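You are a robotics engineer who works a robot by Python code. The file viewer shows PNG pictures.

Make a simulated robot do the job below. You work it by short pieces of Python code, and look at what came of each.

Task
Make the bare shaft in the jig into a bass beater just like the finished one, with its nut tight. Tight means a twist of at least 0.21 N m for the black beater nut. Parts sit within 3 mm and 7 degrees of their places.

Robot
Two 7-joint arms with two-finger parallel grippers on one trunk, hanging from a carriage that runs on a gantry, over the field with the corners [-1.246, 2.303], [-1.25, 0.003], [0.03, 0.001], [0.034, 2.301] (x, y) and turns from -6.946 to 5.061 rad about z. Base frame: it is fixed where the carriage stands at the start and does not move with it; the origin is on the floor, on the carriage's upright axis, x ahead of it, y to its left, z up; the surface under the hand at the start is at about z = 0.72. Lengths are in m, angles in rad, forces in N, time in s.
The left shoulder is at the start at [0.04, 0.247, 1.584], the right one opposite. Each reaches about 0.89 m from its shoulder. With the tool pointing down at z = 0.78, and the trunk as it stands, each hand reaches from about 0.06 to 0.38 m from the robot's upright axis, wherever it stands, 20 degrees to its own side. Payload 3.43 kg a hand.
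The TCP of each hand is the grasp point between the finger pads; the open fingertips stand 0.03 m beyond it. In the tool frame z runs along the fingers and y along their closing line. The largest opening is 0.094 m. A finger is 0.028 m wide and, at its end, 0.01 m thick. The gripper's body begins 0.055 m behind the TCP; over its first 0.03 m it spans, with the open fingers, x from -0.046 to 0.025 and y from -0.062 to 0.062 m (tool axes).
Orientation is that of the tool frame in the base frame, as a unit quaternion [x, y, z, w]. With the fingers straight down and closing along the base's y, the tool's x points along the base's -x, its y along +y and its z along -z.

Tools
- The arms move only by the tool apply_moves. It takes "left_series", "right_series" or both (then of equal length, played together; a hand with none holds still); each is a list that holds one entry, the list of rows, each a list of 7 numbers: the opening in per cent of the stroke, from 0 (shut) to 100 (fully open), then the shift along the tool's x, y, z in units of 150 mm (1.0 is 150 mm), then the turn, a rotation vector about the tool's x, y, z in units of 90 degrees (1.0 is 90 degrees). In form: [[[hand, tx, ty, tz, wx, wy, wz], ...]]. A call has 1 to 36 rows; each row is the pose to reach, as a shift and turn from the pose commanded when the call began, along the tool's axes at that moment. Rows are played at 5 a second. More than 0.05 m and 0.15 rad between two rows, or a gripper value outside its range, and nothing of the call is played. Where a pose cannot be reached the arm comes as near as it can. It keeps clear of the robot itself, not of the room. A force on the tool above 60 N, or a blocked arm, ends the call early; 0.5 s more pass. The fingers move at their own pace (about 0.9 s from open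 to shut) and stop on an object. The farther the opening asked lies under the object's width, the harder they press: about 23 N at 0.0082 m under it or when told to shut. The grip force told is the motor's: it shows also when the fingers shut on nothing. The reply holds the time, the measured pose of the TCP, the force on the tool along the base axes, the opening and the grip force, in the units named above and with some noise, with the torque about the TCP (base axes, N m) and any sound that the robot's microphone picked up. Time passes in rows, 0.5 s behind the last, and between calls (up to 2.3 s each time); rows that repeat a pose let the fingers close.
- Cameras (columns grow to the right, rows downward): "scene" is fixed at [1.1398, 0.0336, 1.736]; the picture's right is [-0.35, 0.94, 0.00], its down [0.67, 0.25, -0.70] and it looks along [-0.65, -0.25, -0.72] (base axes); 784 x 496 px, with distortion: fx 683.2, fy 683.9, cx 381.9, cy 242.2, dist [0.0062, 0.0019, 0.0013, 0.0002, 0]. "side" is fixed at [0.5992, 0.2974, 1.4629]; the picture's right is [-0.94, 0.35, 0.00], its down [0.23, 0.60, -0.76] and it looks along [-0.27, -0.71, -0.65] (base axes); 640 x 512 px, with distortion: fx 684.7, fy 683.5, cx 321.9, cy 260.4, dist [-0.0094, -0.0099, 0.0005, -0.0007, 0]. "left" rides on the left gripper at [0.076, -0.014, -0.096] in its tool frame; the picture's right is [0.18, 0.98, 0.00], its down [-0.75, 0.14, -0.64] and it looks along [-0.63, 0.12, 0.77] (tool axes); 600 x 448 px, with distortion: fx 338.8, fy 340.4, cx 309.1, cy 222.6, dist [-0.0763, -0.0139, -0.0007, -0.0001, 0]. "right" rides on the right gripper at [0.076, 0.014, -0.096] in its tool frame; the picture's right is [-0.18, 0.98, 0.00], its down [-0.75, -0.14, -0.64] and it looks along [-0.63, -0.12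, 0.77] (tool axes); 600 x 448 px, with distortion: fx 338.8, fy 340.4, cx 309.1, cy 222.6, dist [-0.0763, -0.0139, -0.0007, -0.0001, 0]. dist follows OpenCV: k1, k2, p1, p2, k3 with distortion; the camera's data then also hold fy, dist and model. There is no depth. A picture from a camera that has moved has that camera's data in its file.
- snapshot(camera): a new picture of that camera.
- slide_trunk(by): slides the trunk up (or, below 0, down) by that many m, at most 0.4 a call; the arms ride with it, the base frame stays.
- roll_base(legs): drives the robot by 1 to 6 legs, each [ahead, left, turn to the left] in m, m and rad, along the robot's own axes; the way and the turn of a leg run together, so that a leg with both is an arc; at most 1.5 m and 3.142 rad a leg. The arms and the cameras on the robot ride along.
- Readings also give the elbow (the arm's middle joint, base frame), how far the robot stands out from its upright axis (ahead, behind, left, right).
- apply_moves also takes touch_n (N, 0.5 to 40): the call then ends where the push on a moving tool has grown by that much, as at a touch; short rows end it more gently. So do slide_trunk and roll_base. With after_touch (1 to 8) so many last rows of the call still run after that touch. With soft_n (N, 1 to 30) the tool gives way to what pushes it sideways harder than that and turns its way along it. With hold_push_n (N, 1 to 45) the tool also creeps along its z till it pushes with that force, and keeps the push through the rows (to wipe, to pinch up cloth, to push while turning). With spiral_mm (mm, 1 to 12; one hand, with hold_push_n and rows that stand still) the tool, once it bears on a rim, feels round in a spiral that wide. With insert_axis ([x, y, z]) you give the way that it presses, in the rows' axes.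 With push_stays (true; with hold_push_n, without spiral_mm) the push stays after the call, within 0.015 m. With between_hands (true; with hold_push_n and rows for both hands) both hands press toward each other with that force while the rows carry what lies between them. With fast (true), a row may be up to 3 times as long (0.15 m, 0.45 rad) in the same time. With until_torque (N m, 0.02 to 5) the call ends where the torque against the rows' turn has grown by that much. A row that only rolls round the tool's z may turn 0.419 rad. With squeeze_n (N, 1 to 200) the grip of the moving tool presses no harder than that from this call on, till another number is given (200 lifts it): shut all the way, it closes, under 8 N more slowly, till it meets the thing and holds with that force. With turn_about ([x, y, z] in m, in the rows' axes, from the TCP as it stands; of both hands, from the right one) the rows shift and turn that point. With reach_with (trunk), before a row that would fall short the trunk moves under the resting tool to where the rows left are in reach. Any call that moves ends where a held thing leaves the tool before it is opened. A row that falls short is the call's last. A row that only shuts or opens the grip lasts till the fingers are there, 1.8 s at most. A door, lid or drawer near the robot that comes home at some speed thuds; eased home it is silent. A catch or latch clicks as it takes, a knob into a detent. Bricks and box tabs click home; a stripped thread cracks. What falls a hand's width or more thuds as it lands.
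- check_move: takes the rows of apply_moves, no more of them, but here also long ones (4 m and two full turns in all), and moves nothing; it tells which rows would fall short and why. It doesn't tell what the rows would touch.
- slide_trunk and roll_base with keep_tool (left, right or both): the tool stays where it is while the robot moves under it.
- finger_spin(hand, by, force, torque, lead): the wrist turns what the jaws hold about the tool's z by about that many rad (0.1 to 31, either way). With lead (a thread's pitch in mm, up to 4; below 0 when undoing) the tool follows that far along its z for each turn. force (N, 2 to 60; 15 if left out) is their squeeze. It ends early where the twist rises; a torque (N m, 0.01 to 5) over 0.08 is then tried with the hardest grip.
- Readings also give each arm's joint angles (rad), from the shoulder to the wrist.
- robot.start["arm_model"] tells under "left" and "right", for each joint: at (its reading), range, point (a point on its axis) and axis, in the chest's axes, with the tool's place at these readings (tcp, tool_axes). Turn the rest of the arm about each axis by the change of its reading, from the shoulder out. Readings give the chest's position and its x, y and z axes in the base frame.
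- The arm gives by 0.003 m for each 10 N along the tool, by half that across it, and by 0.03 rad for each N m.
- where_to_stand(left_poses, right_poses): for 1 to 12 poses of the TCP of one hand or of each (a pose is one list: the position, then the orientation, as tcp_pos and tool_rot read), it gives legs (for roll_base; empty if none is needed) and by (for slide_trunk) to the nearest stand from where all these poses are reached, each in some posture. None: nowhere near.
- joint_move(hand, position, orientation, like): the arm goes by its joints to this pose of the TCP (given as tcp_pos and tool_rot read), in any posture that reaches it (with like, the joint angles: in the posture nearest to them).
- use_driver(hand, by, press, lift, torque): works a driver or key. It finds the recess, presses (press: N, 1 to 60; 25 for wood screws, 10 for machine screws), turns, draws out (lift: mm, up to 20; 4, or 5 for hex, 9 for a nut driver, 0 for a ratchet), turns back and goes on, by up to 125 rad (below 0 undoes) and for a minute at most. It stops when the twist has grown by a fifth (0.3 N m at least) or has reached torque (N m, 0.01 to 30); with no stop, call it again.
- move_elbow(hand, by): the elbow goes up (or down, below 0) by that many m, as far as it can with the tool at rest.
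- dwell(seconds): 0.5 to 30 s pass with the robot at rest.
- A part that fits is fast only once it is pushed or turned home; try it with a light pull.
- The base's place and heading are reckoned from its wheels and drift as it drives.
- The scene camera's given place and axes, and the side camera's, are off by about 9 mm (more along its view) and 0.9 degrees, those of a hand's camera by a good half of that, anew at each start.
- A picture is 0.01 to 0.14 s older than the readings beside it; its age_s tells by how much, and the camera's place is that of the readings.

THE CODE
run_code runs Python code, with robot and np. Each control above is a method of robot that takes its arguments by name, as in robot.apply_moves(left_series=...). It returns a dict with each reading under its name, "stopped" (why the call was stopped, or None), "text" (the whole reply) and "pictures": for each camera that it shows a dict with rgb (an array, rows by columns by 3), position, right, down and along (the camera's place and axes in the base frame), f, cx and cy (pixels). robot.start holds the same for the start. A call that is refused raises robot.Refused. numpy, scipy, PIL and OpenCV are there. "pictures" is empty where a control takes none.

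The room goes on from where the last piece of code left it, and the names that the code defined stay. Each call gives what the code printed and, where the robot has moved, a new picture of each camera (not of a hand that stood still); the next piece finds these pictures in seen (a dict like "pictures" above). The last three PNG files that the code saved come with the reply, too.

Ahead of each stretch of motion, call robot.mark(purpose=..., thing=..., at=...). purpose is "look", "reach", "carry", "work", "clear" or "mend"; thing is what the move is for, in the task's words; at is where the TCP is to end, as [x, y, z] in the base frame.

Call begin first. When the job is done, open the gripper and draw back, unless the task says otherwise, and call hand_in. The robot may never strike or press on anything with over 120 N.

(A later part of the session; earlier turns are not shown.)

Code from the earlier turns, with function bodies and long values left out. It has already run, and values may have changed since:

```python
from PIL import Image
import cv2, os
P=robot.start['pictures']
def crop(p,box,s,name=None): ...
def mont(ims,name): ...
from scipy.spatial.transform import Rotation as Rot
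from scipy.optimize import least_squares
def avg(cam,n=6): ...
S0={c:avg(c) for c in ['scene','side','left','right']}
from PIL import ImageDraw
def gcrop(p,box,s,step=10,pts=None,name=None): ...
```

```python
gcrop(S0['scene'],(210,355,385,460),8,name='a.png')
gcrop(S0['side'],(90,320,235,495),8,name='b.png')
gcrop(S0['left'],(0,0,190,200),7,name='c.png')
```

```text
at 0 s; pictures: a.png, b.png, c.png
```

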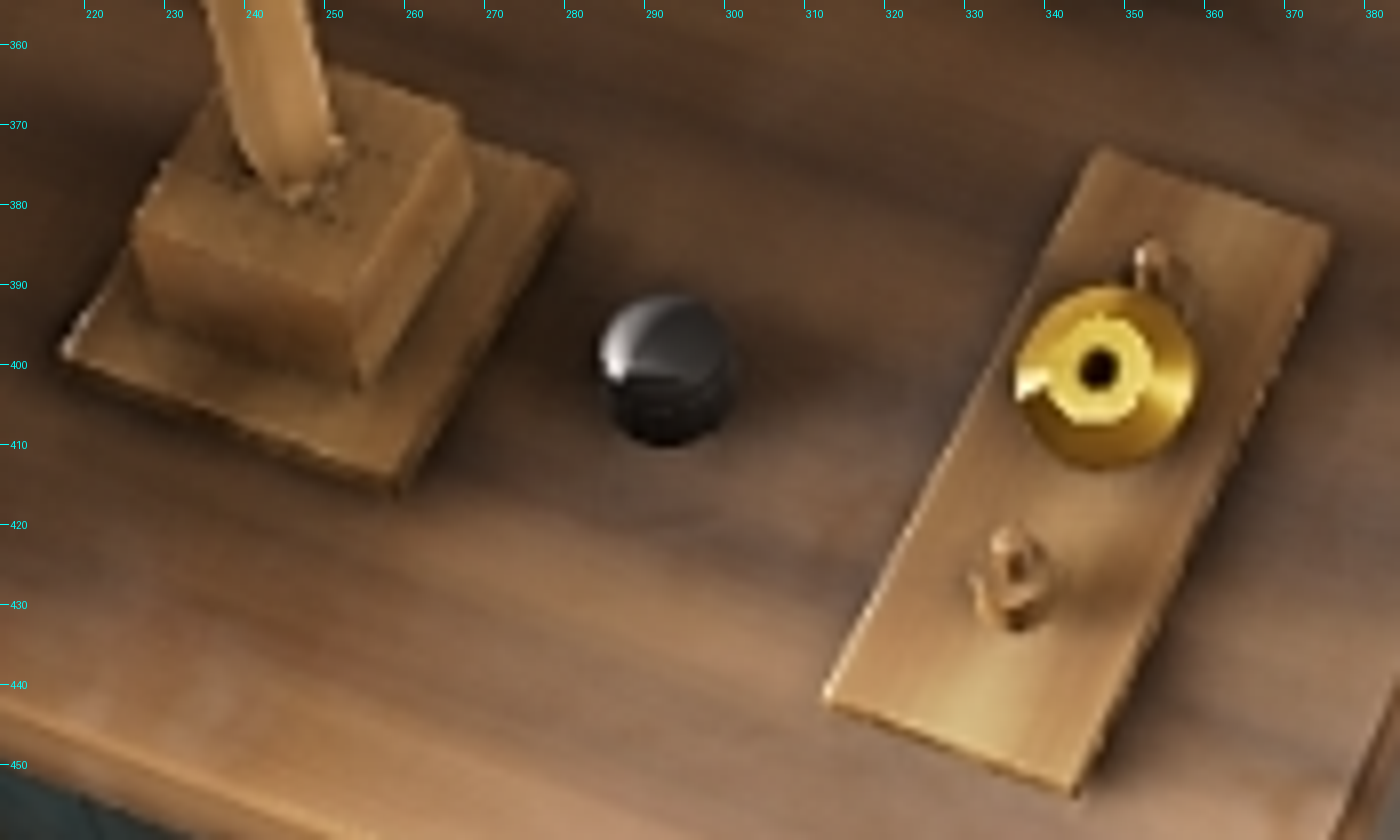

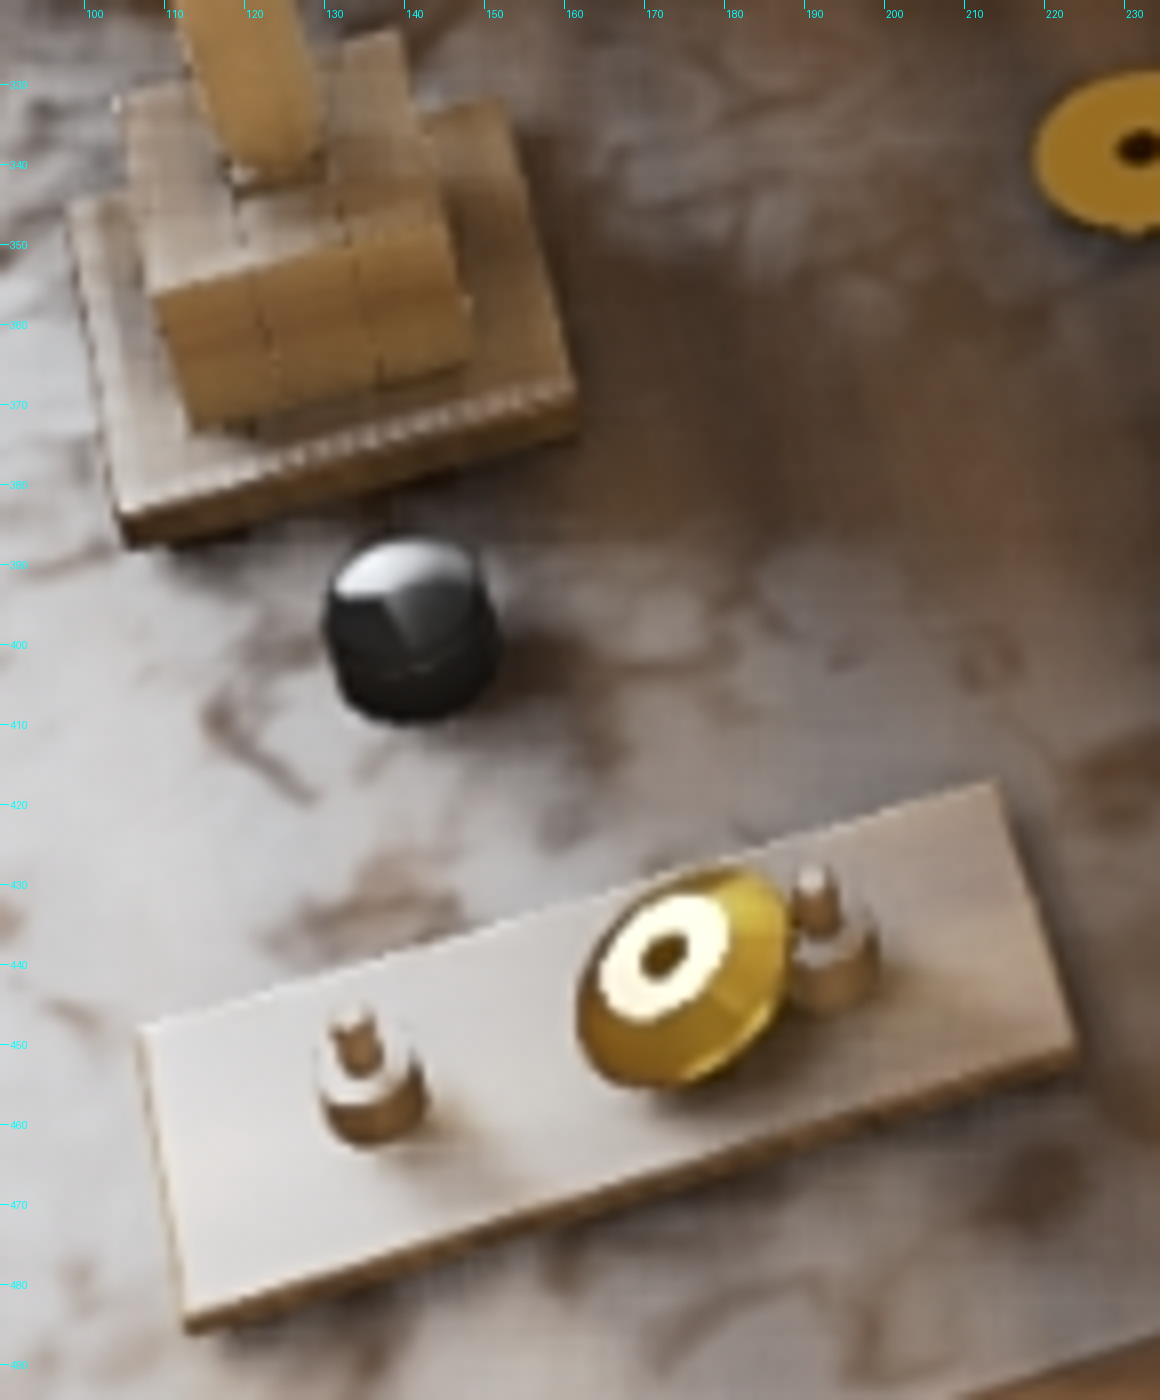

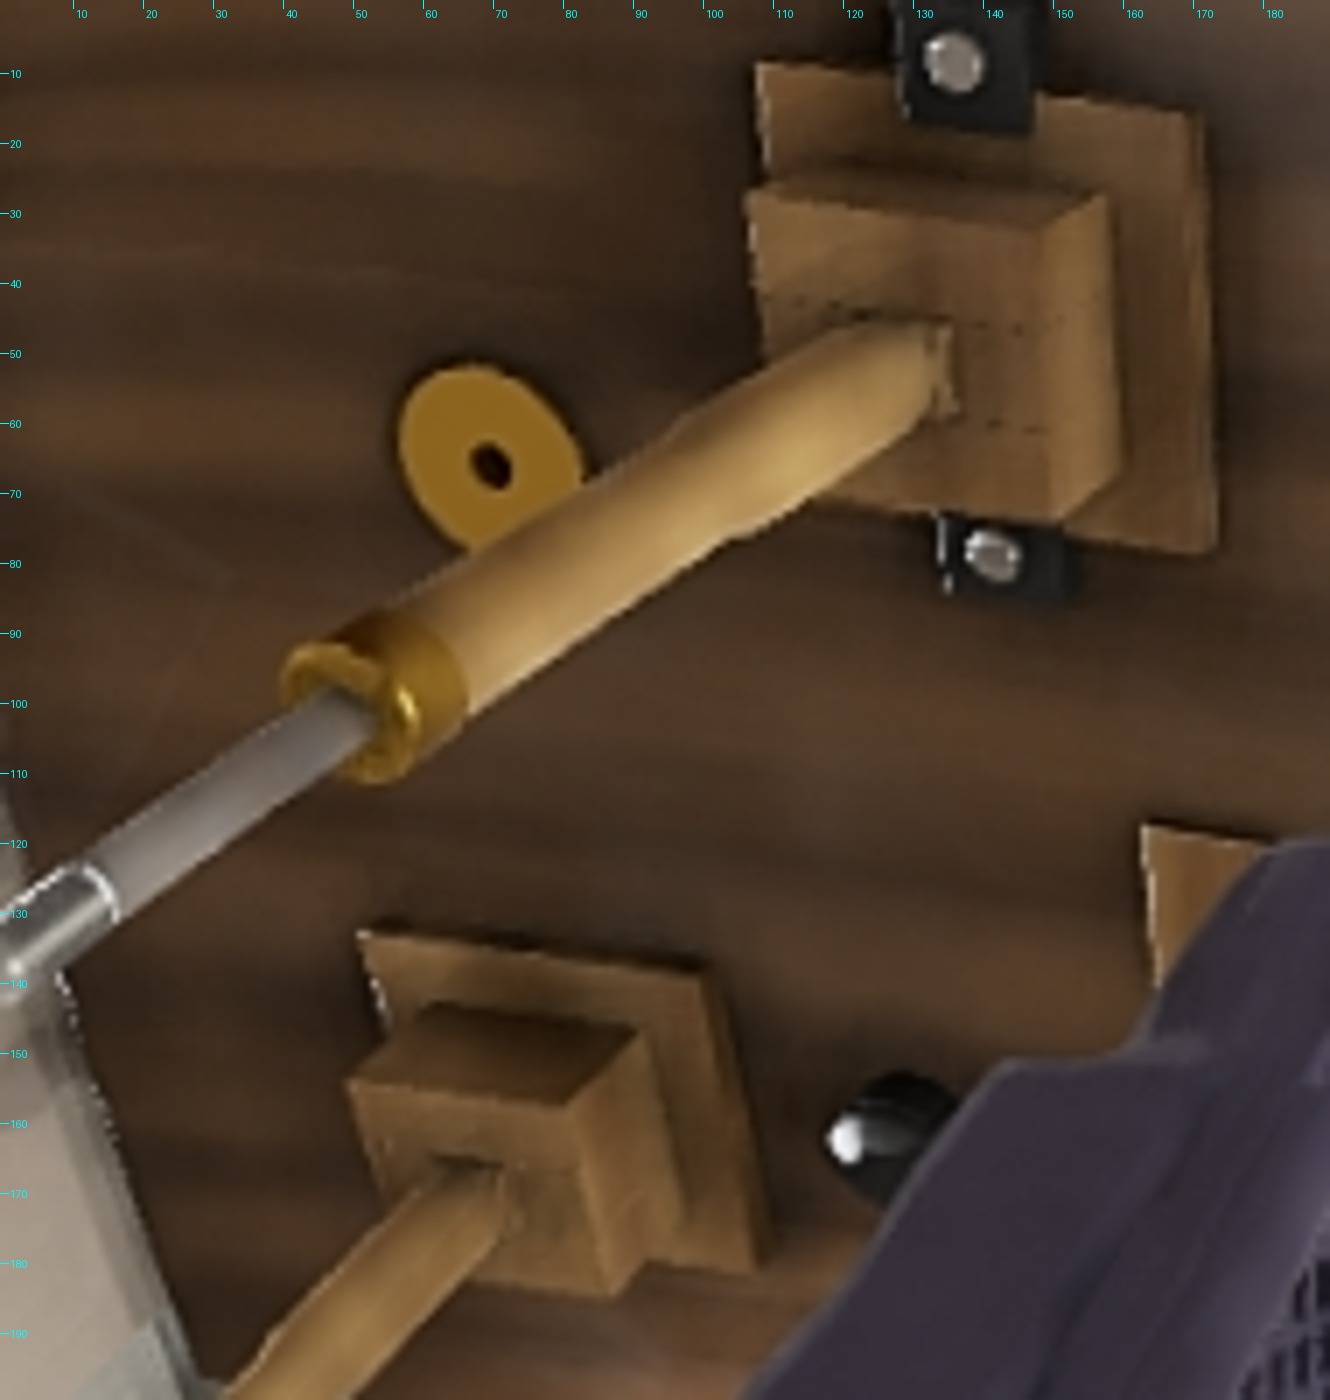

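```python
def camR(p): 
    R=np.array([p['right'],p['down'],p['along']]).T
    U,_,Vt=np.linalg.svd(R); return U@Vt
def corr(p,d):
    q=dict(p);R=camR(p)
    q['position']=p['position']+R@d[:3]
    R2=R@Rot.from_rotvec(d[3:6]).as_matrix()
    q['right'],q['down'],q['along']=R2.T
    return q
def proj(p,X):
    X=np.atleast_2d(X);R=np.array([p['right'],p['down'],p['along']]).T
    c=(X-p['position'])@R; x=c[:,0]/c[:,2];y=c[:,1]/c[:,2]
    k1,k2,p1,p2,k3=p['dist'];r2=x*x+y*y;f=1+k1*r2+k2*r2**2+k3*r2**3
    xd=x*f+2*p1*x*y+p2*(r2+2*x*x);yd=y*f+p1*(r2+2*y*y)+2*p2*x*y
    return np.c_[p['f']*xd+p['cx'],p['fy']*yd+p['cy']]
def ray(p,uv):
    K=np.array([[p['f'],0,p['cx']],[0,p['fy'],p['cy']],[0,0,1]])
    n=cv2.undistortPointsIter(np.array(uv,float).reshape(-1,1,2),K,np.array(p['dist']),None,None,(3,50,1e-9)).reshape(-1,2)
    d=np.c_[n,np.ones(len(n))]@np.array([p['right'],p['down'],p['along']])
    d/=np.linalg.norm(d,axis=1)[:,None]
    return d[0] if np.ndim(uv)==1 else d
def onz(p,uv,z):
    d=ray(p,uv); t=(z-p['position'][2])/d[...,2]
    return p['position']+d*(t[...,None] if d.ndim>1 else t)
def tri(l):
    A=np.zeros((3,3));b=np.zeros(3)
    for p,uv in l:
        d=ray(p,uv);M=np.eye(3)-np.outer(d,d);A+=M;b+=M@p['position']
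    return np.linalg.solve(A,b)
views={'scene0':('scene',S0['scene']),'side0':('side',S0['side']),'right0':('right',S0['right']),'left0':('left',S0['left'])}
obs={
'scene0':dict(big=(324.25,227.75),white=(422.25,240.75),tip=(353.25,220),collar=(355,250),scP=(347.4,341.3),w1=(295.4,326),jPM=(329.1,334.6),jPP=(370,348.6),jMP=(385,316.1),bPM=(338.75,318.5),bPP=(364.75,326.4),bMP=(374.75,306.75),
 mPM=(217.3,398.4),mPP=(258.9,414),mMP=(281.3,377),nPP=(253.5,390.9),nMP=(266.6,368.4),nPM=(225.8,382.8),oMM=(347,372.8),oMP=(376.3,383.3),oPP=(343.9,452.8),oPM=(312.5,441.4),w2=(346.9,400.6),peg1=(353.3,386),peg2=(335.5,422.1)),
'side0':dict(big=(361.2,267.2),small=(349.7,308.8),white=(443,349),tip=(271.3,227.2),collar=(274.2,272.3),scP=(250,387.8),scM=(311,370.2),w1=(232,338),jPM=(246.5,368.7),jPP=(263.2,411.7),jMP=(317.5,395),bPM=(257.2,356),bMM=(291.7,346.5),bMP=(303.5,372.3),
 mPM=(98,344.9),mPP=(104.3,383.9),mMP=(161.5,367.6),mMM=(152.3,331.6),nPP=(108.6,356.4),nMP=(144.5,346.8),nMM=(139,323.3),nPM=(104.1,332),oPM=(106.8,448.3),oPP=(112.8,484.5),oMP=(224.3,449.5),oMM=(214,416.9),w2=(172.6,438.9),peg1=(191,429.4),peg2=(133.4,446.8)),
'right0':dict(big=(199.7,56.3),small=(268.5,83.7),scM=(327.1,124.9),w1=(274.3,179.5),collar=(340.7,228.1),tip=(345.1,271.1),jMM=(302.3,130.5),jMP=(353.1,122.3),jPP=(357.9,166.1),jPM=(310.9,173.3),bMM=(313.7,148.5),bMP=(346.9,143.3),bPP=(350.3,171.7),bPM=(318.9,176.1),oMM=(350.3,194.9),oMP=(380.9,190.9),oPP=(383.7,245.5),oPM=(356.5,249.3),mMM=(260.5,230.1),mMP=(300.5,225.1)),
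'left0':dict(scM=(135.8,8.5),scP=(141.2,78.8),w1=(69.6,66.1),collar=(49.5,101.5),jMM=(107.5,8.4),jMP=(169.2,15.6),jPP=(171.4,78.5),bMM=(106.1,27.1),bMP=(147.9,32.2),bPP=(150.5,73.9),oMM=(162.6,117.4),mMM=(50.6,132.6),mMP=(99.4,138.8),mPP=(107.2,181.2),nMM=(48.8,154.1),nMP=(80.6,157.6),nPP=(86.9,184.9))}
cams=['scene','side','left','right']
def BA(verbose=True,extra=None):
    names=sorted({n for v in obs.values() for n in v if sum(n in w for w in obs.values())>=2})
    X0=np.array([tri([(views[v][1],obs[v][n]) for v in obs if n in obs[v]]) for n in names])
    hv=[v for v in obs if views[v][0] in('left','right')]
    def unpack(x):
        D={c:x[6*i:6*i+6] for i,c in enumerate(cams)}
        E={v:x[24+6*i:30+6*i] for i,v in enumerate(hv)}
        X=dict(zip(names,x[24+6*len(hv):].reshape(-1,3)))
        return D,E,X
    def res(x,det=False):
        D,E,X=unpack(x);r=[];out={}
        for v in obs:
            p=corr(views[v][1],D[views[v][0]]+(E[v] if v in E else 0))
            ns=[n for n in obs[v] if n in X]
            e=proj(p,np.array([X[n] for n in ns]))-np.array([obs[v][n] for n in ns])
            out[v]=dict(zip(ns,e)); r.append(e.ravel()/0.45)
        for c in cams:
            k=1 if c in('scene','side') else .55
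            r.append(D[c]/(k*np.array([.005,.005,.008,.009,.009,.009])))
        for v in hv: r.append(E[v]/np.array([.0003]*3+[.001]*3))
        for g in [['jMM','jMP','jPP','jPM','mMM','mMP','mPP','mPM'],['bMM','bMP','bPP','bPM','nMM','nMP','nPP','nPM'],['oMM','oMP','oPP','oPM'],['big','white'],['scM','scP']]:
            z=np.array([X[n][2] for n in g if n in X]); r.append((z-z.mean())/.0005)
        if extra: r.append(extra(D,X))
        return out if det else np.concatenate(r)
    s=least_squares(res,np.r_[np.zeros(24+6*len(hv)),X0.ravel()],loss='soft_l1',x_scale=.01)
    D,E,X=unpack(s.x)
    if verbose:
        for c in cams: print(c,D[c])
        for v,e in res(s.x,True).items(): print(v,'rms',np.sqrt(np.mean(np.square(list(e.values())))).round(2),{n:q.round(1) for n,q in e.items() if abs(q).max()>1})
        print({n:X[n].round(4).tolist() for n in names})
    return D,E,X
D,E,X=BA()
C={c:corr(S0[c],D[c]) for c in cams}
```

```text
scene [-0.0038  0.0014  0.0011  0.0033 -0.0063 -0.0053]
side [ 0.003   0.0051 -0.0017  0.002  -0.004   0.0056]
left [-0.0019  0.0002 -0.0026 -0.0013 -0.0059  0.0022]
right [ 0.0015 -0.     -0.0009  0.0044  0.0055 -0.0013]
scene0 rms 0.24 {}
side0 rms 0.32 {'mMP': array([0.1, 1.9])}
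right0 rms 0.26 {}
left0 rms 0.27 {}
{'bMM': [0.4148, -0.315, 0.7648], 'bMP': [0.4152, -0.2649, 0.7649], 'bPM': [0.4641, -0.3152, 0.7649], 'bPP': [0.4639, -0.2651, 0.7651], 'big': [0.2582, -0.4385, 0.7604], 'collar': [0.439, -0.2896, 0.9277], 'jMM': [0.4006, -0.33, 0.728], 'jMP': [0.4008, -0.2508, 0.728], 'jPM': [0.4781, -0.3303, 0.7282], 'jPP': [0.4787, -0.2504, 0.7283], 'mMM': [0.5885, -0.4502, 0.728], 'mMP': [0.5891, -0.371, 0.7281], 'mPM': [0.6669, -0.451, 0.7282], 'mPP': [0.6675, -0.3726, 0.7283], 'nMM': [0.604, -0.435, 0.765], 'nMP': [0.6039, -0.386, 0.7648], 'nPM': [0.6528, -0.4356, 0.7648], 'nPP': [0.6519, -0.3855, 0.7652], 'oMM': [0.5396, -0.2688, 0.7241], 'oMP': [0.54, -0.2139, 0.7243], 'oPM': [0.6781, -0.2697, 0.724], 'oPP': [0.6779, -0.2145, 0.7241], 'peg1': [0.5731, -0.2418, 0.7476], 'peg2': [0.6447, -0.2427, 0.7464], 'scM': [0.396, -0.2906, 0.7334], 'scP': [0.4835, -0.2912, 0.7334], 'small': [0.3105, -0.3591, 0.76], 'tip': [0.4386, -0.2902, 0.9945], 'w1': [0.4812, -0.3963, 0.726], 'w2': [0.5974, -0.2434, 0.738], 'white': [0.2212, -0.2398, 0.7603]}
at 0 s; pictures: none, as the robot has not moved
```

```python
from scipy import ndimage as ndi
def circ(c,r,n=(0,0,1),N=90):
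    n=np.array(n,float);n/=np.linalg.norm(n);a=np.cross(n,[0,1,0.01]);a/=np.linalg.norm(a);b=np.cross(n,a)
    t=np.linspace(0,2*np.pi,N,endpoint=False)
    return np.array(c)+r*(np.outer(np.cos(t),a)+np.outer(np.sin(t),b))
def redmask(p,seed,s=4,R=40):
    u,v=int(seed[0]),int(seed[1]);x0,y0=max(u-R,0),max(v-R,0)
    im=cv2.resize(p['rgb'][y0:v+R,x0:u+R].astype(np.float32),None,fx=s,fy=s,interpolation=cv2.INTER_CUBIC)
    q=(im[...,0]-im[...,1])/(im[...,0]+im[...,1]+10)
    m=ndi.binary_fill_holes(q>0.36);l,_=ndi.label(m);m=l==l[int((v-y0)*s),int((u-x0)*s)]
    c=max(cv2.findContours(m.astype(np.uint8),cv2.RETR_EXTERNAL,cv2.CHAIN_APPROX_NONE)[0],key=len)[:,0]
    return (c+.5)/s-.5+[x0,y0]
for nm,cam,seed,ctr in [('big','scene',(324,238),X['big']-[0,0,.02]),('big','side',(361,280),X['big']-[0,0,.02]),('big','right',(203,50),X['big']-[0,0,.02]),('small','side',(349,320),X['small']-[0,0,.02]),('small','right',(269,75),X['small']-[0,0,.02]),('model','scene',(228,312),np.array([.628,-.411,.954])),('model','side',(95,240),np.array([.628,-.411,.954]))]:
    c=redmask(C[cam],seed);d=ray(C[cam],c);v=ctr-C[cam]['position'];h=np.cross(v,[0,0,1]);h/=np.linalg.norm(h)
    L=np.linalg.norm(v);w=(d@h)/(d@v/L)*L
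    up=np.cross(h,v/L);k=(d@up)/(d@v/L)*L
    print(nm,cam,'width',(w.max()-w.min()).round(4),'mid',((w.max()+w.min())/2).round(4),'vert',k.min().round(4),k.max().round(4))
print('rim front', onz(C['side'],(88,226.5),.974),onz(C['scene'],(223,302.4),.974))
ax=np.array([.6282,-.4108])
ims=[]
for cam,box,s in [('scene',(200,265,260,345),10),('side',(60,185,130,275),9),('left',(0,220,40,290),11)]:
    pts=np.vstack([circ([*ax,.9277],.0095,N=40),circ([*ax,.9177],.0095,N=40),circ([*ax,.974],.0185,N=60),circ([*ax,.954],.0275,N=60),circ([*ax,.98],.0125,N=40),circ([*ax,1.0],.0125,N=40)])
    ims.append(gcrop(C[cam],box,s,pts=proj(C[cam],pts)))
mont(ims,'a.png')
ims=[]
for cam,box,s in [('scene',(335,210,375,270),12),('side',(255,220,295,290),11),('left',(0,80,75,150),10)]:
    a=X['collar'][:2]
    pts=np.vstack([circ([*a,.9277],.0095,N=40),circ([*a,.9177],.0095,N=40),circ([*a,.9945],.004,N=20),circ([*a,.976],.004,N=20)])
    ims.append(gcrop(C[cam],box,s,pts=proj(C[cam],pts)))
mont(ims,'b.png')
```

```text
big scene width 0.0568 mid 0.0006 vert -0.0294 0.0287
big side width 0.053 mid 0.0004 vert -0.029 0.0266
big right width 0.0565 mid 0.0007 vert -0.0288 0.0304
small side width 0.0401 mid 0.0002 vert -0.0238 0.0234
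small right width 0.0426 mid 0.0006 vert -0.0218 0.0227
model scene width 0.0562 mid 0.0015 vert -0.0277 0.0255
model side width 0.0536 mid 0.0005 vert -0.0272 0.0216
rim front [ 0.6326 -0.3957  0.974 ] [ 0.6429 -0.4074  0.974 ]
at 0 s; pictures: a.png, b.png
```

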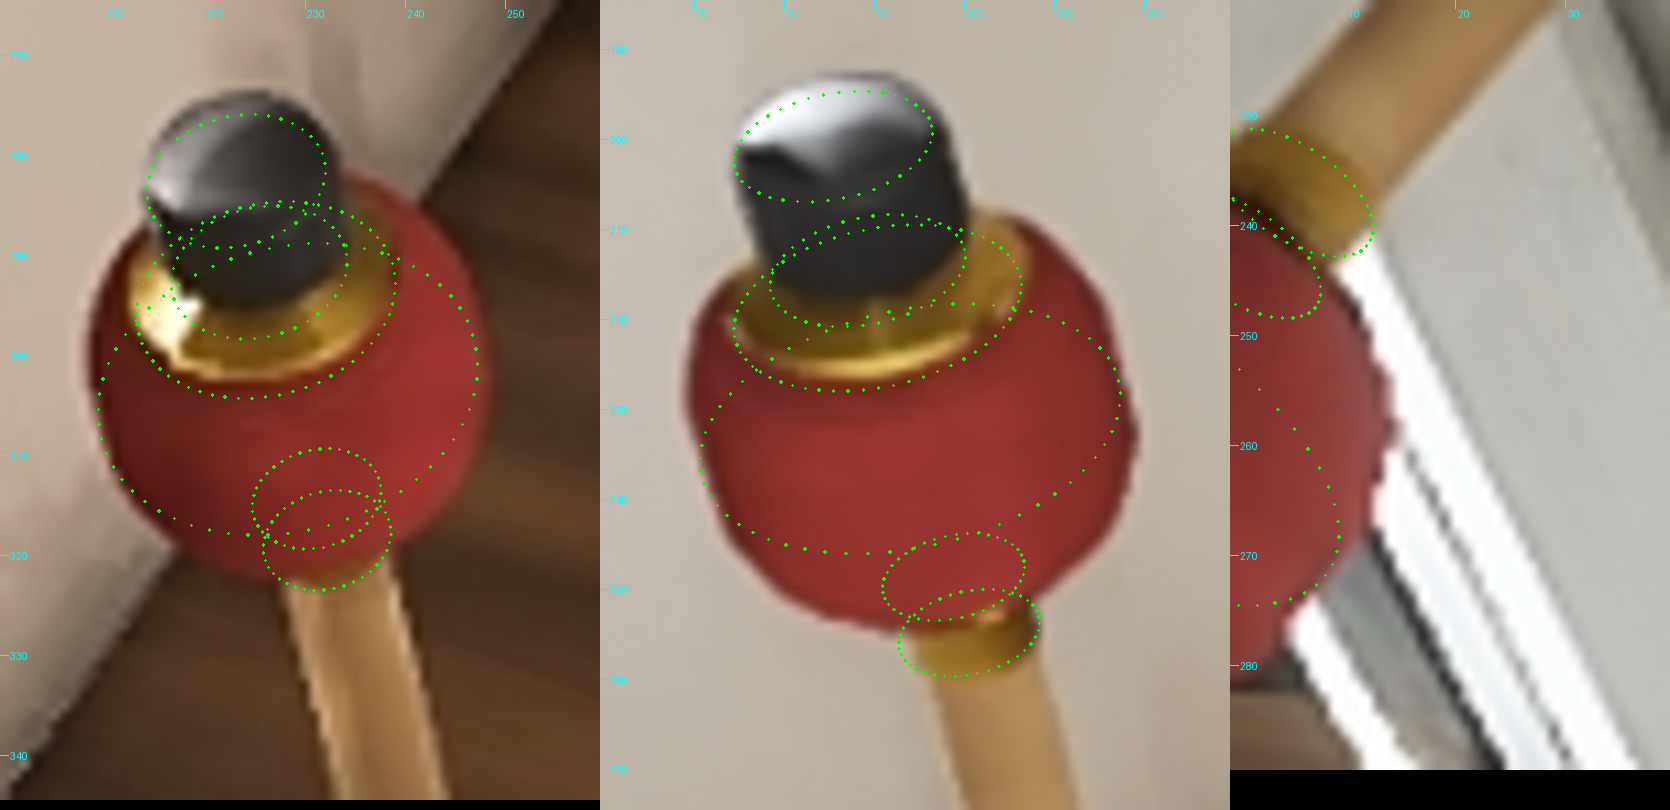

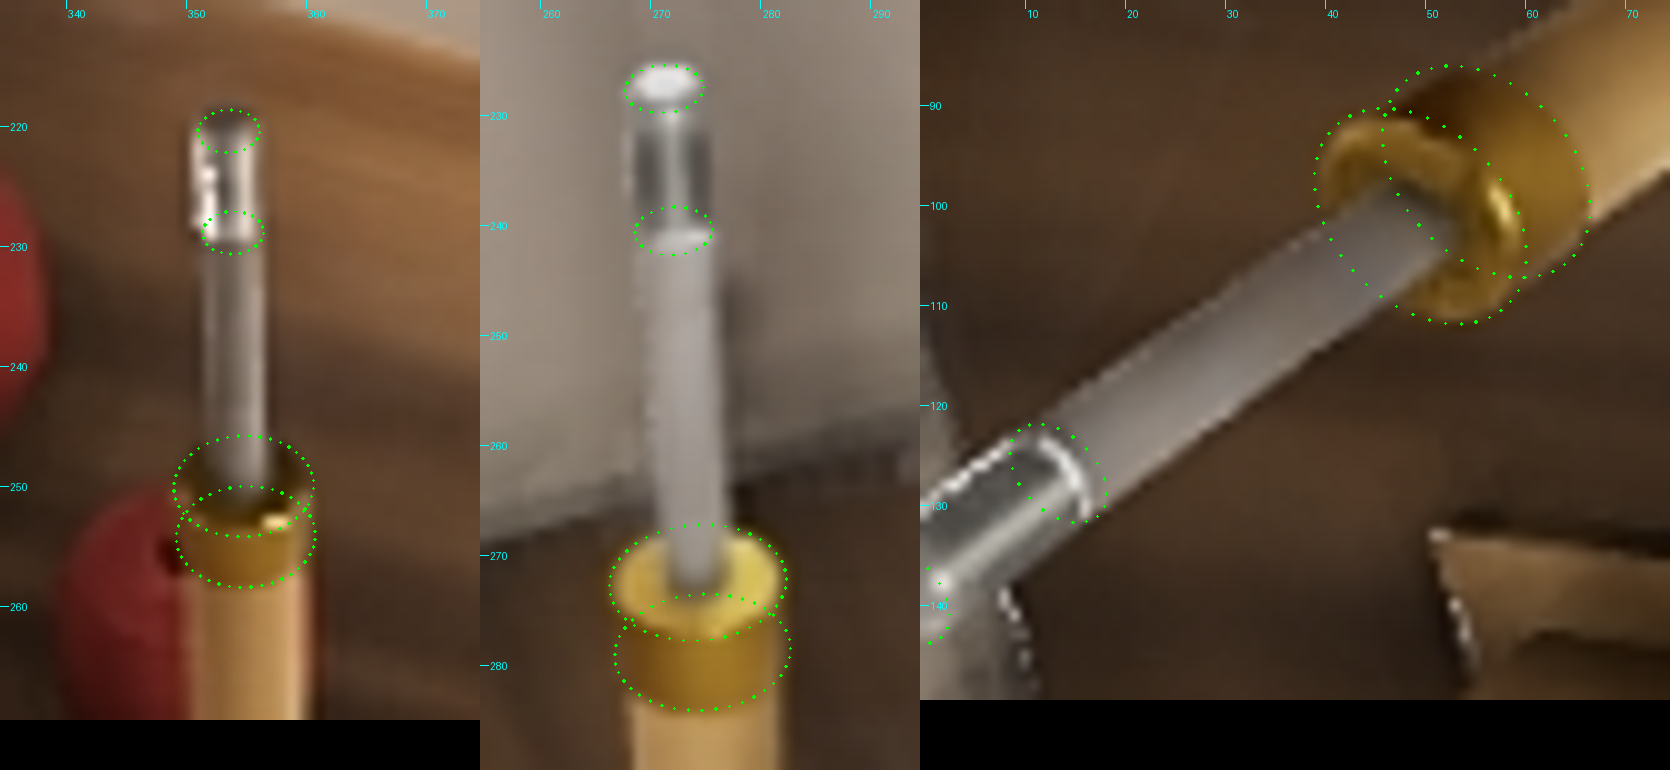

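```python
def edgefit(p,model,x0,score,w=1.5,iters=4):
    pass
def show(cam,box,s,pts,Cc=None):
    p=(Cc or C)[cam] if isinstance(cam,str) else cam
    return gcrop(p,box,s,pts=proj(p,pts))
# tilted washer: hand-picked rim points
rim={'scene':[(1105,285),(1198,372),(1108,470),(1014,380),(1172,310),(1172,442),(1040,445),(1040,315)],
     'side':[(576,1020),(600,1072),(650,1087),(720,1068),(775,1010),(793,940),(775,885),(735,866)]}
rim['scene']=np.array(rim['scene'])/8+[209.5,354.5]; rim['side']=np.array(rim['side'])/8+[89.5,319.5]
rim['right']=np.array([(916,998),(1014,994),(965,968),(935,975),(995,973)])/5+[174.5,19.5]
def nrm(a,b): v=np.array([a,b,1.]);return v/np.linalg.norm(v)
def planehit(p,uv,c,n):
    d=ray(p,uv);t=((c-p['position'])@n)/(d@n);return p['position']+d*t[:,None]
def r2(x):
    c=x[:3];n=nrm(x[3],x[4]);r=[]
    for cam,uv in rim.items():
        q=proj(C[cam],circ(c,x[5],n,720)); r+= [np.min(np.linalg.norm(q-u,axis=1)) for u in uv]
    for cam in['scene','side']: r+=list(proj(C[cam],c+n*x[6])[0]-obs[cam+'0']['w2'])
    return np.array(r)
s=least_squares(r2,[.594,-.243,.733,.5,0,.0185,.006],x_scale=[.001]*3+[.05,.05,.001,.001],diff_step=None)
w2=s.x;print(w2,nrm(*w2[3:5]),np.degrees(np.arccos(nrm(*w2[3:5])[2])),s.fun.round(1))
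n2=nrm(*w2[3:5])
pts=np.vstack([circ(w2[:3],w2[5],n2,50),circ(w2[:3]+n2*w2[6],.0105,n2,30),circ(w2[:3]+n2*w2[6],.0043,n2,16)])
mont([show('scene',(328,380,368,420),13,pts),show('side',(155,420,200,460),13,pts),show('right',(352,202,382,232),16,pts)],'a.png')
pts=np.vstack([circ(X['w1'],.0185,N=50),circ(X['w1'],.0043,N=16)])
mont([show('scene',(275,305,320,350),12,pts),show('side',(210,318,255,363),12,pts),show('left',(48,44,93,89),12,pts)],'b.png')
nut=tri([(C['scene'],(292.7,400.8)),(C['side'],(140.8,398.2)),(C['right'],(324.2,235.3))]);print('nut',nut)
pts=np.vstack([circ([*nut[:2],.7195],.0135,N=30),circ([*nut[:2],.7345],.0135,N=30),[[*nut[:2],.741]]])
mont([show('scene',(277,385,307,415),16,pts),show('side',(125,382,157,414),16,pts),show('right',(310,222,338,250),16,pts)],'c.png')
```

```text
[ 0.5951 -0.2433  0.7314  0.3409 -0.0147  0.0192  0.007 ] [ 0.3226 -0.0139  0.9464] 18.839272349110118 [ 0.1  0.2  0.   0.1  0.1  0.4  0.   0.2  0.1  0.1  0.3  0.1  0.1  0.6  0.1  0.   0.5  0.   0.4  0.6  0.1  0.   0.   0.1 -0.1]
nut [ 0.6246 -0.3307  0.7276]
at 0 s; pictures: a.png, b.png, c.png
```

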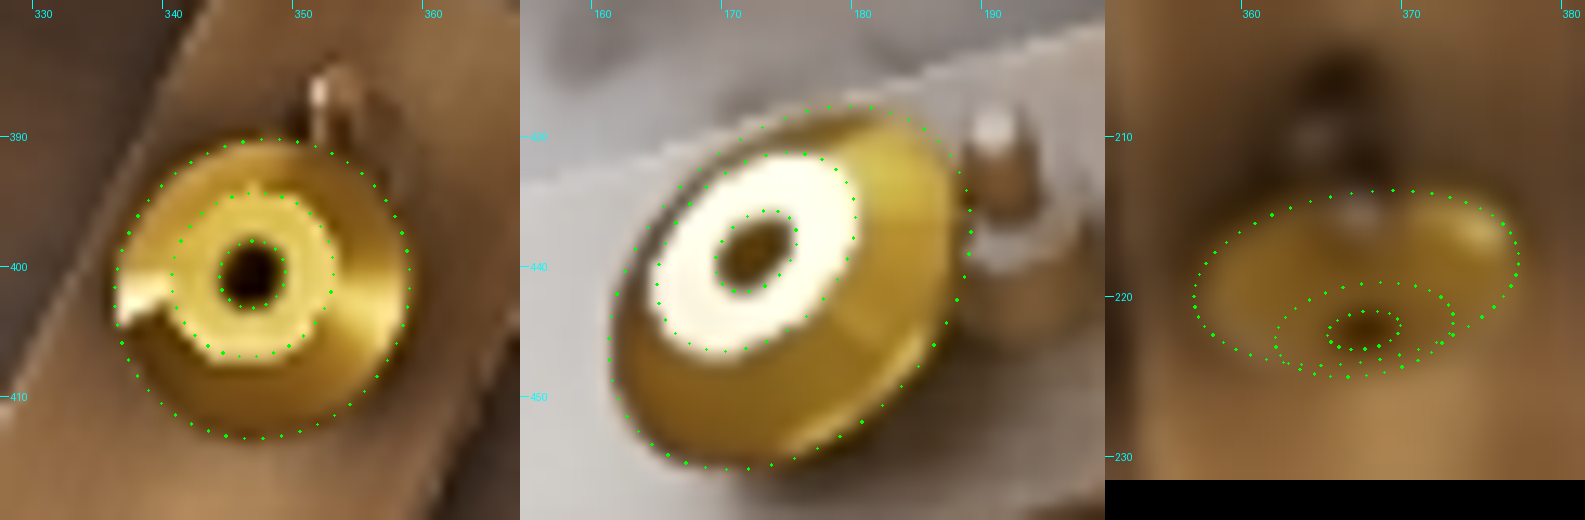

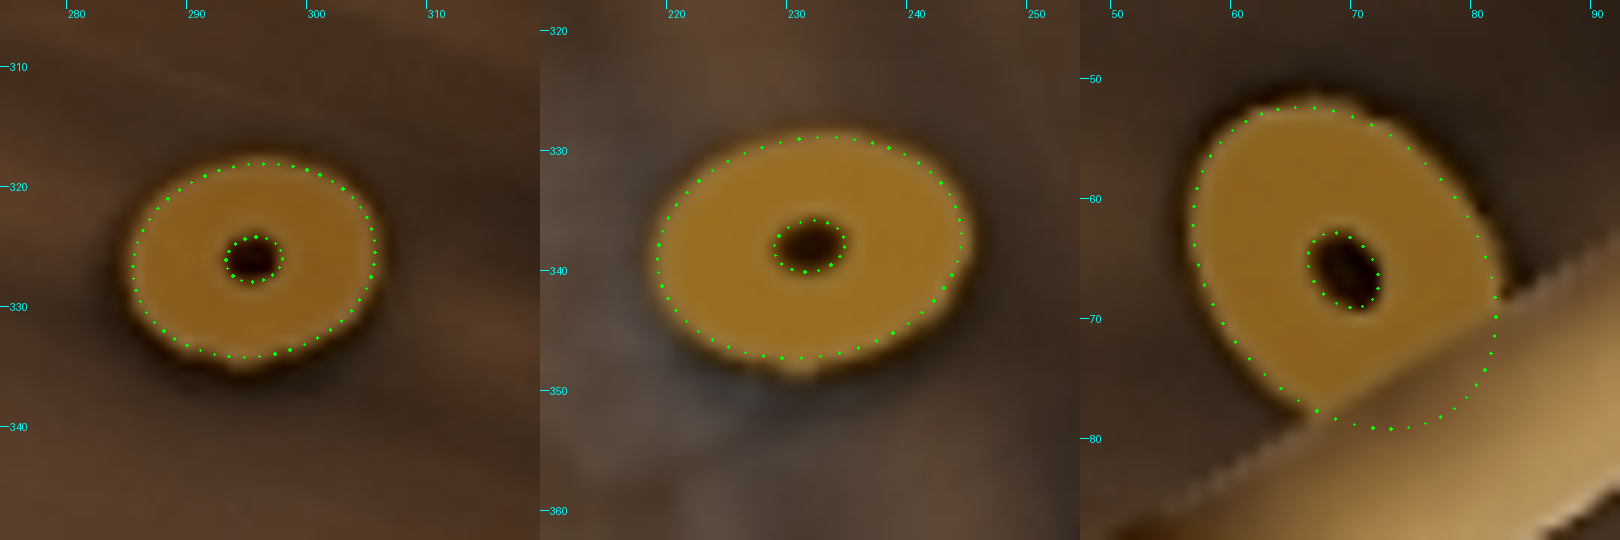

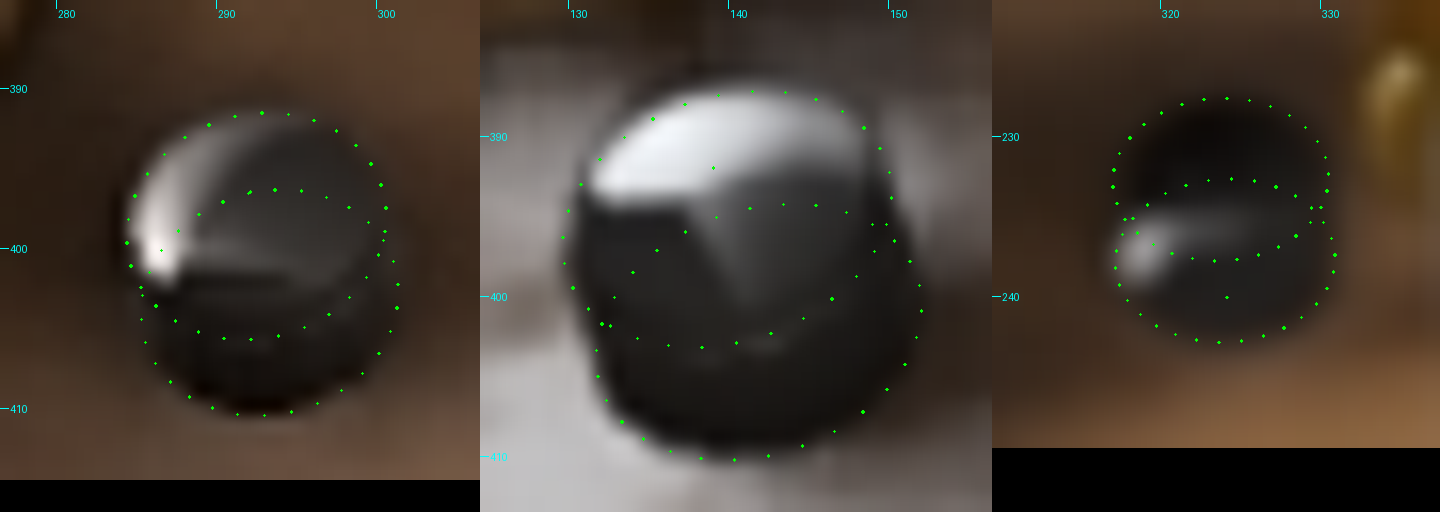

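```python
AM=robot.start['arm_model']
def fk(hand,q,chest,CR=np.eye(3)):
    m=AM[hand];R=np.eye(3);t=np.zeros(3);pts=[];axs=[];Rs=[]
    for i in range(7):
        p=np.array(m['point'][i]);a=np.array(m['axis'][i]);a=a/np.linalg.norm(a)
        pts.append(R@p+t);axs.append(R@a)
        Ri=Rot.from_rotvec(a*(q[i]-m['at'][i])).as_matrix()
        t=t+R@(p-Ri@p);R=R@Ri
    tcp=R@np.array(m['tcp'])+t;Rt=R@np.array(m['tool_axes']).T
    return np.array(pts)@CR.T+chest,np.array(axs)@CR.T,CR@tcp+chest,CR@Rt
st=robot.start
pts,axs,tcp,Rt=fk('left',st['left_joint angles'],np.array(st['chest position']))
print(pts,tcp)
def T(l): return np.array(l)@Rt.T+tcp
def boxpts(x0,x1,y0,y1,z0,z1,n=12):
    o=[]
    for s in np.linspace(0,1,n):
        for a in(y0,y1):
            for b in(z0,z1):o.append([x0+s*(x1-x0),a,b])
        for a in(x0,x1):
            for b in(z0,z1):o.append([a,y0+s*(y1-y0),b])
        for a in(x0,x1):
            for b in(y0,y1):o.append([a,b,z0+s*(z1-z0)])
    return o
mp=np.vstack([T(boxpts(-.014,.014,.047,.057,.01,.03,5)),T(boxpts(-.014,.014,-.047,-.057,.01,.03,5)),T(boxpts(-.046,.025,-.062,.062,-.055,-.085)),circ(pts[6],.045,N=60),circ(pts[5]+axs[5]*.04,.045,axs[5],60),circ(pts[5]-axs[5]*.04,.045,axs[5],60),pts[3:]])
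show('side',(330,0,640,350),3.6,mp).save('a.png')
show('scene',(440,0,784,225),4.4,mp).save('b.png')
```

```text
[[ 0.0405  0.1749  1.584 ]
 [ 0.0405  0.2479  1.584 ]
 [ 0.0583  0.232   1.4852]
 [ 0.1216  0.1738  1.262 ]
 [ 0.3268 -0.0233  1.2748]
 [ 0.3856 -0.0733  1.2869]
 [ 0.3856 -0.0733  1.2319]] [ 0.3855 -0.0734  1.0969]
at 0 s; pictures: a.png, b.png
```

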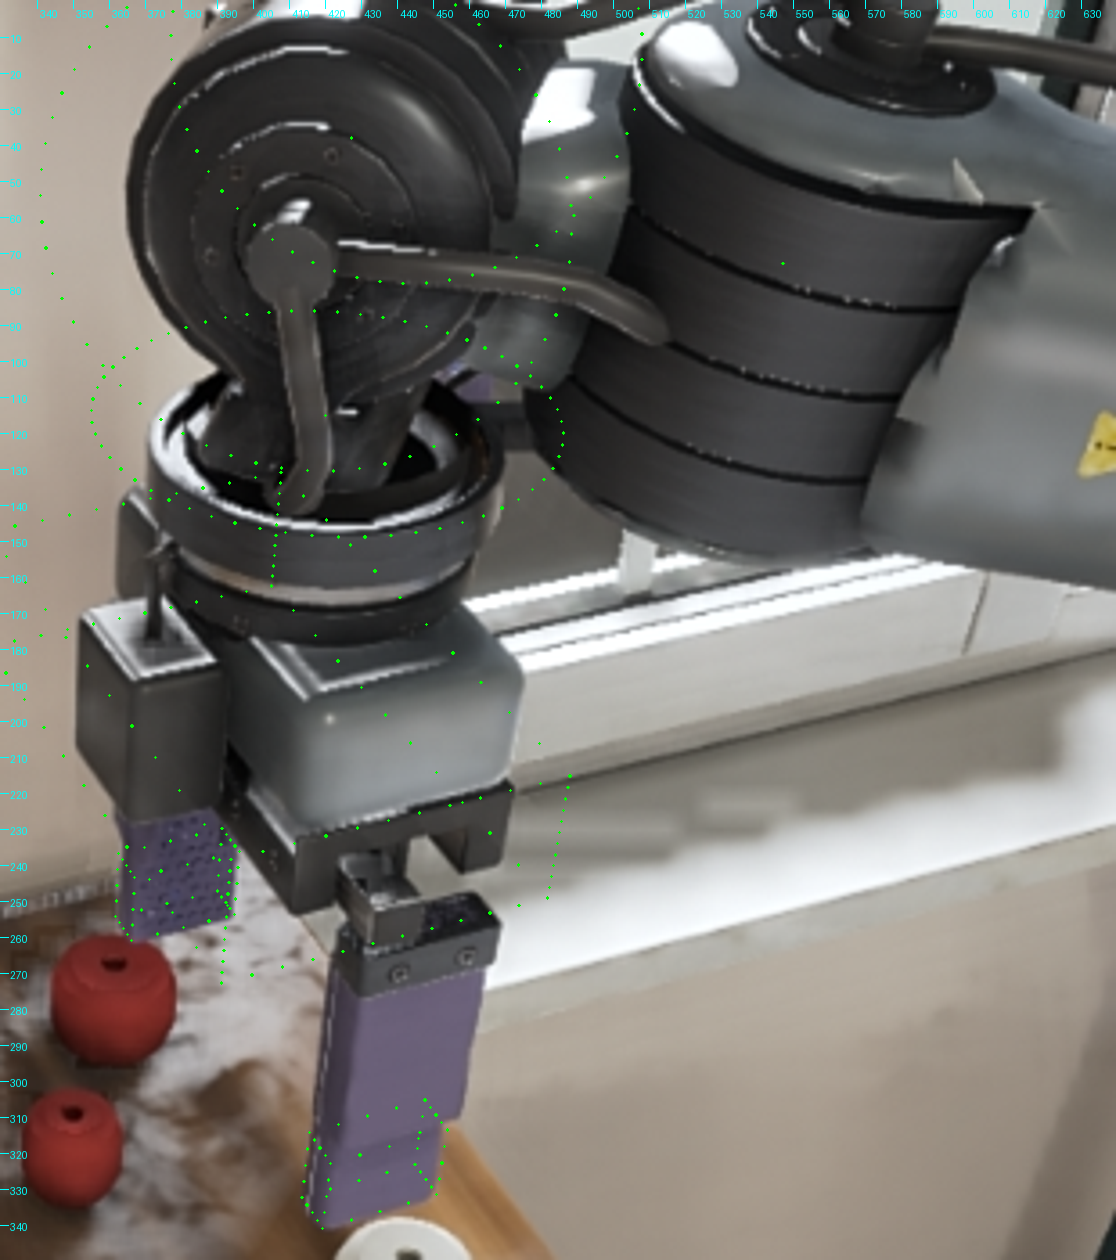

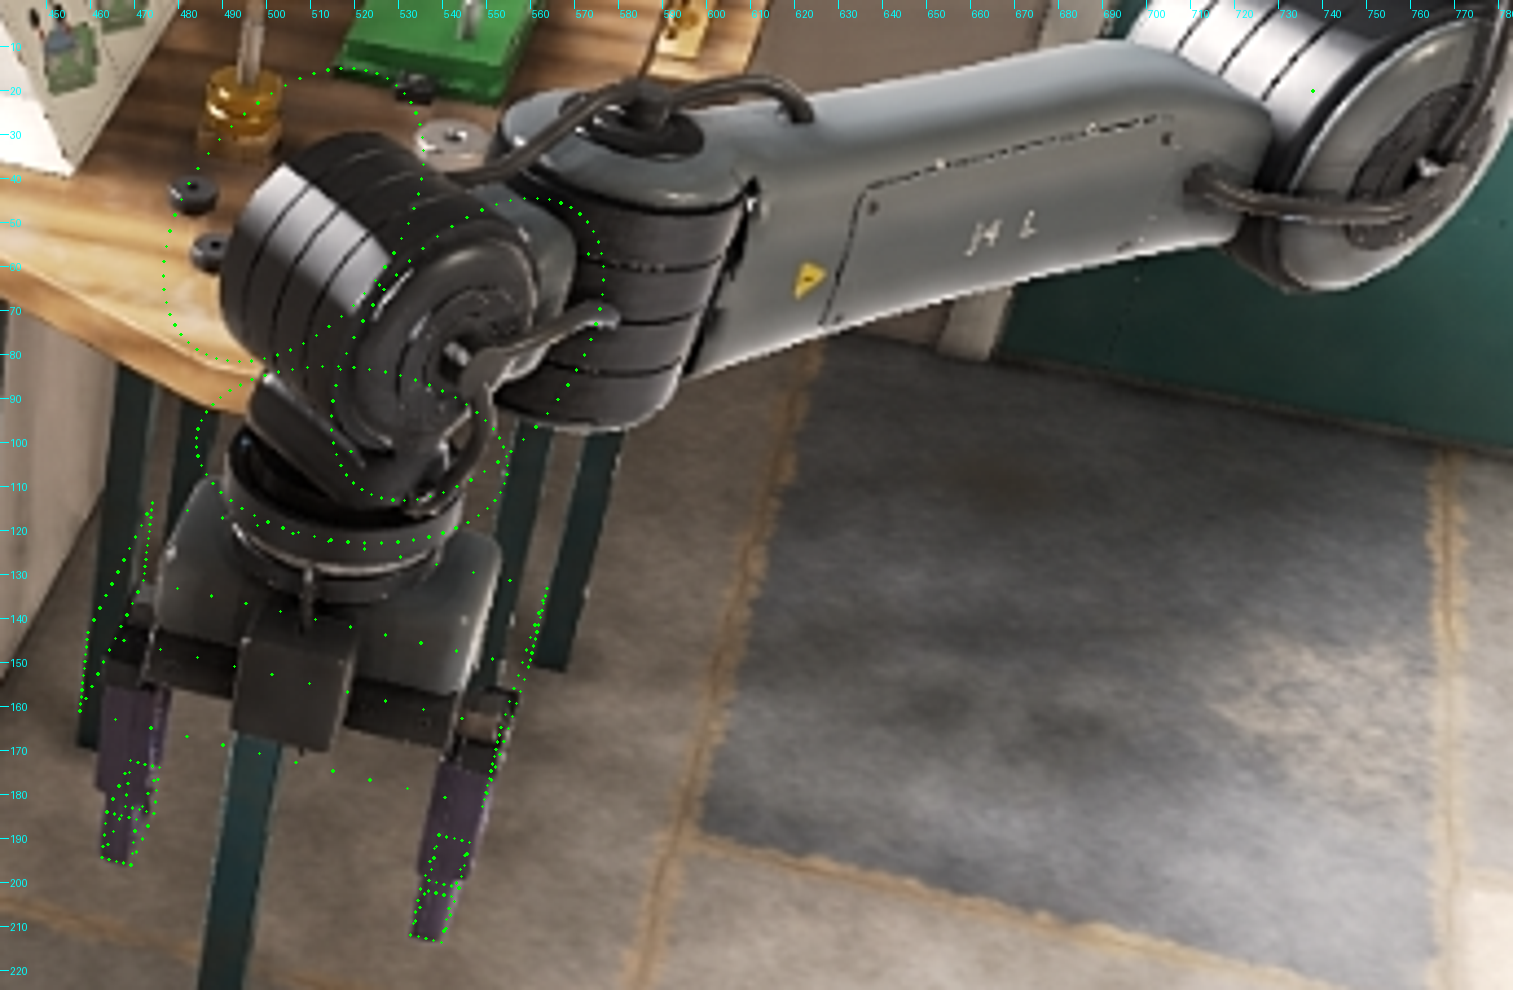

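```python
def Rdown(yaw,n=(0,0,1)):
    R=Rot.from_rotvec([0,0,yaw]).as_matrix()@np.diag([-1.,1,-1])
    n=np.array(n,float);n/=np.linalg.norm(n);a=np.cross([0,0,1],n);s=np.linalg.norm(a)
    if s>1e-9: R=Rot.from_rotvec(a/s*np.arctan2(s,n[2])).as_matrix()@R
    return R
def pose(p,R): return [float(v) for v in p]+[float(v) for v in Rot.from_matrix(R).as_quat()]
PIN=np.array([.4388,-.2899]);MOD=np.array([.6285,-.4108])
tg=dict(w1=([.4812,-.3963,.751],(0,0,1)),big=([.2582,-.4385,.76],(0,0,1)),w2=(w2[:3]+n2*.028,n2),nut=([.6246,-.3307,.752],(0,0,1)),top=([*PIN,1.05],(0,0,1)),low=([*PIN,.96],(0,0,1)))
for h in['left','right']:
    r=robot.where_to_stand(**{h+'_poses':[pose(p,Rdown(0,n)) for p,n in tg.values()]});print(h,r['text'])
for uv in [(497,93),(420,52),(455,40),(560,45),(578,0)]: print(uv,onz(C['scene'],uv,.72))
for uv in [(307,197),(469,241),(149,420)]: print('table',onz(C['scene'],uv,.719))
gcrop(S0['scene'],(280,0,660,300),4,step=20,name='a.png')
```

```text
left legs: [[0.0, 0.0, -1.047]]
by: -0.6
right legs: [[0.0266, 0.0, 0.0], [0.0, 0.0, 0.262]]
by: -0.5
(497, 93) [-0.4049 -0.2433  0.72  ]
(420, 52) [-0.5285 -0.5002  0.72  ]
(455, 40) [-0.6289 -0.4266  0.72  ]
(560, 45) [-0.7104 -0.1354  0.72  ]
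(578, 0) [-1.0079 -0.1353  0.72  ]
table [ 0.1454 -0.5344  0.719 ]
table [ 0.1478 -0.1607  0.719 ]
table [ 0.7382 -0.54    0.719 ]
at 0 s; pictures: scene, side, a.png
```

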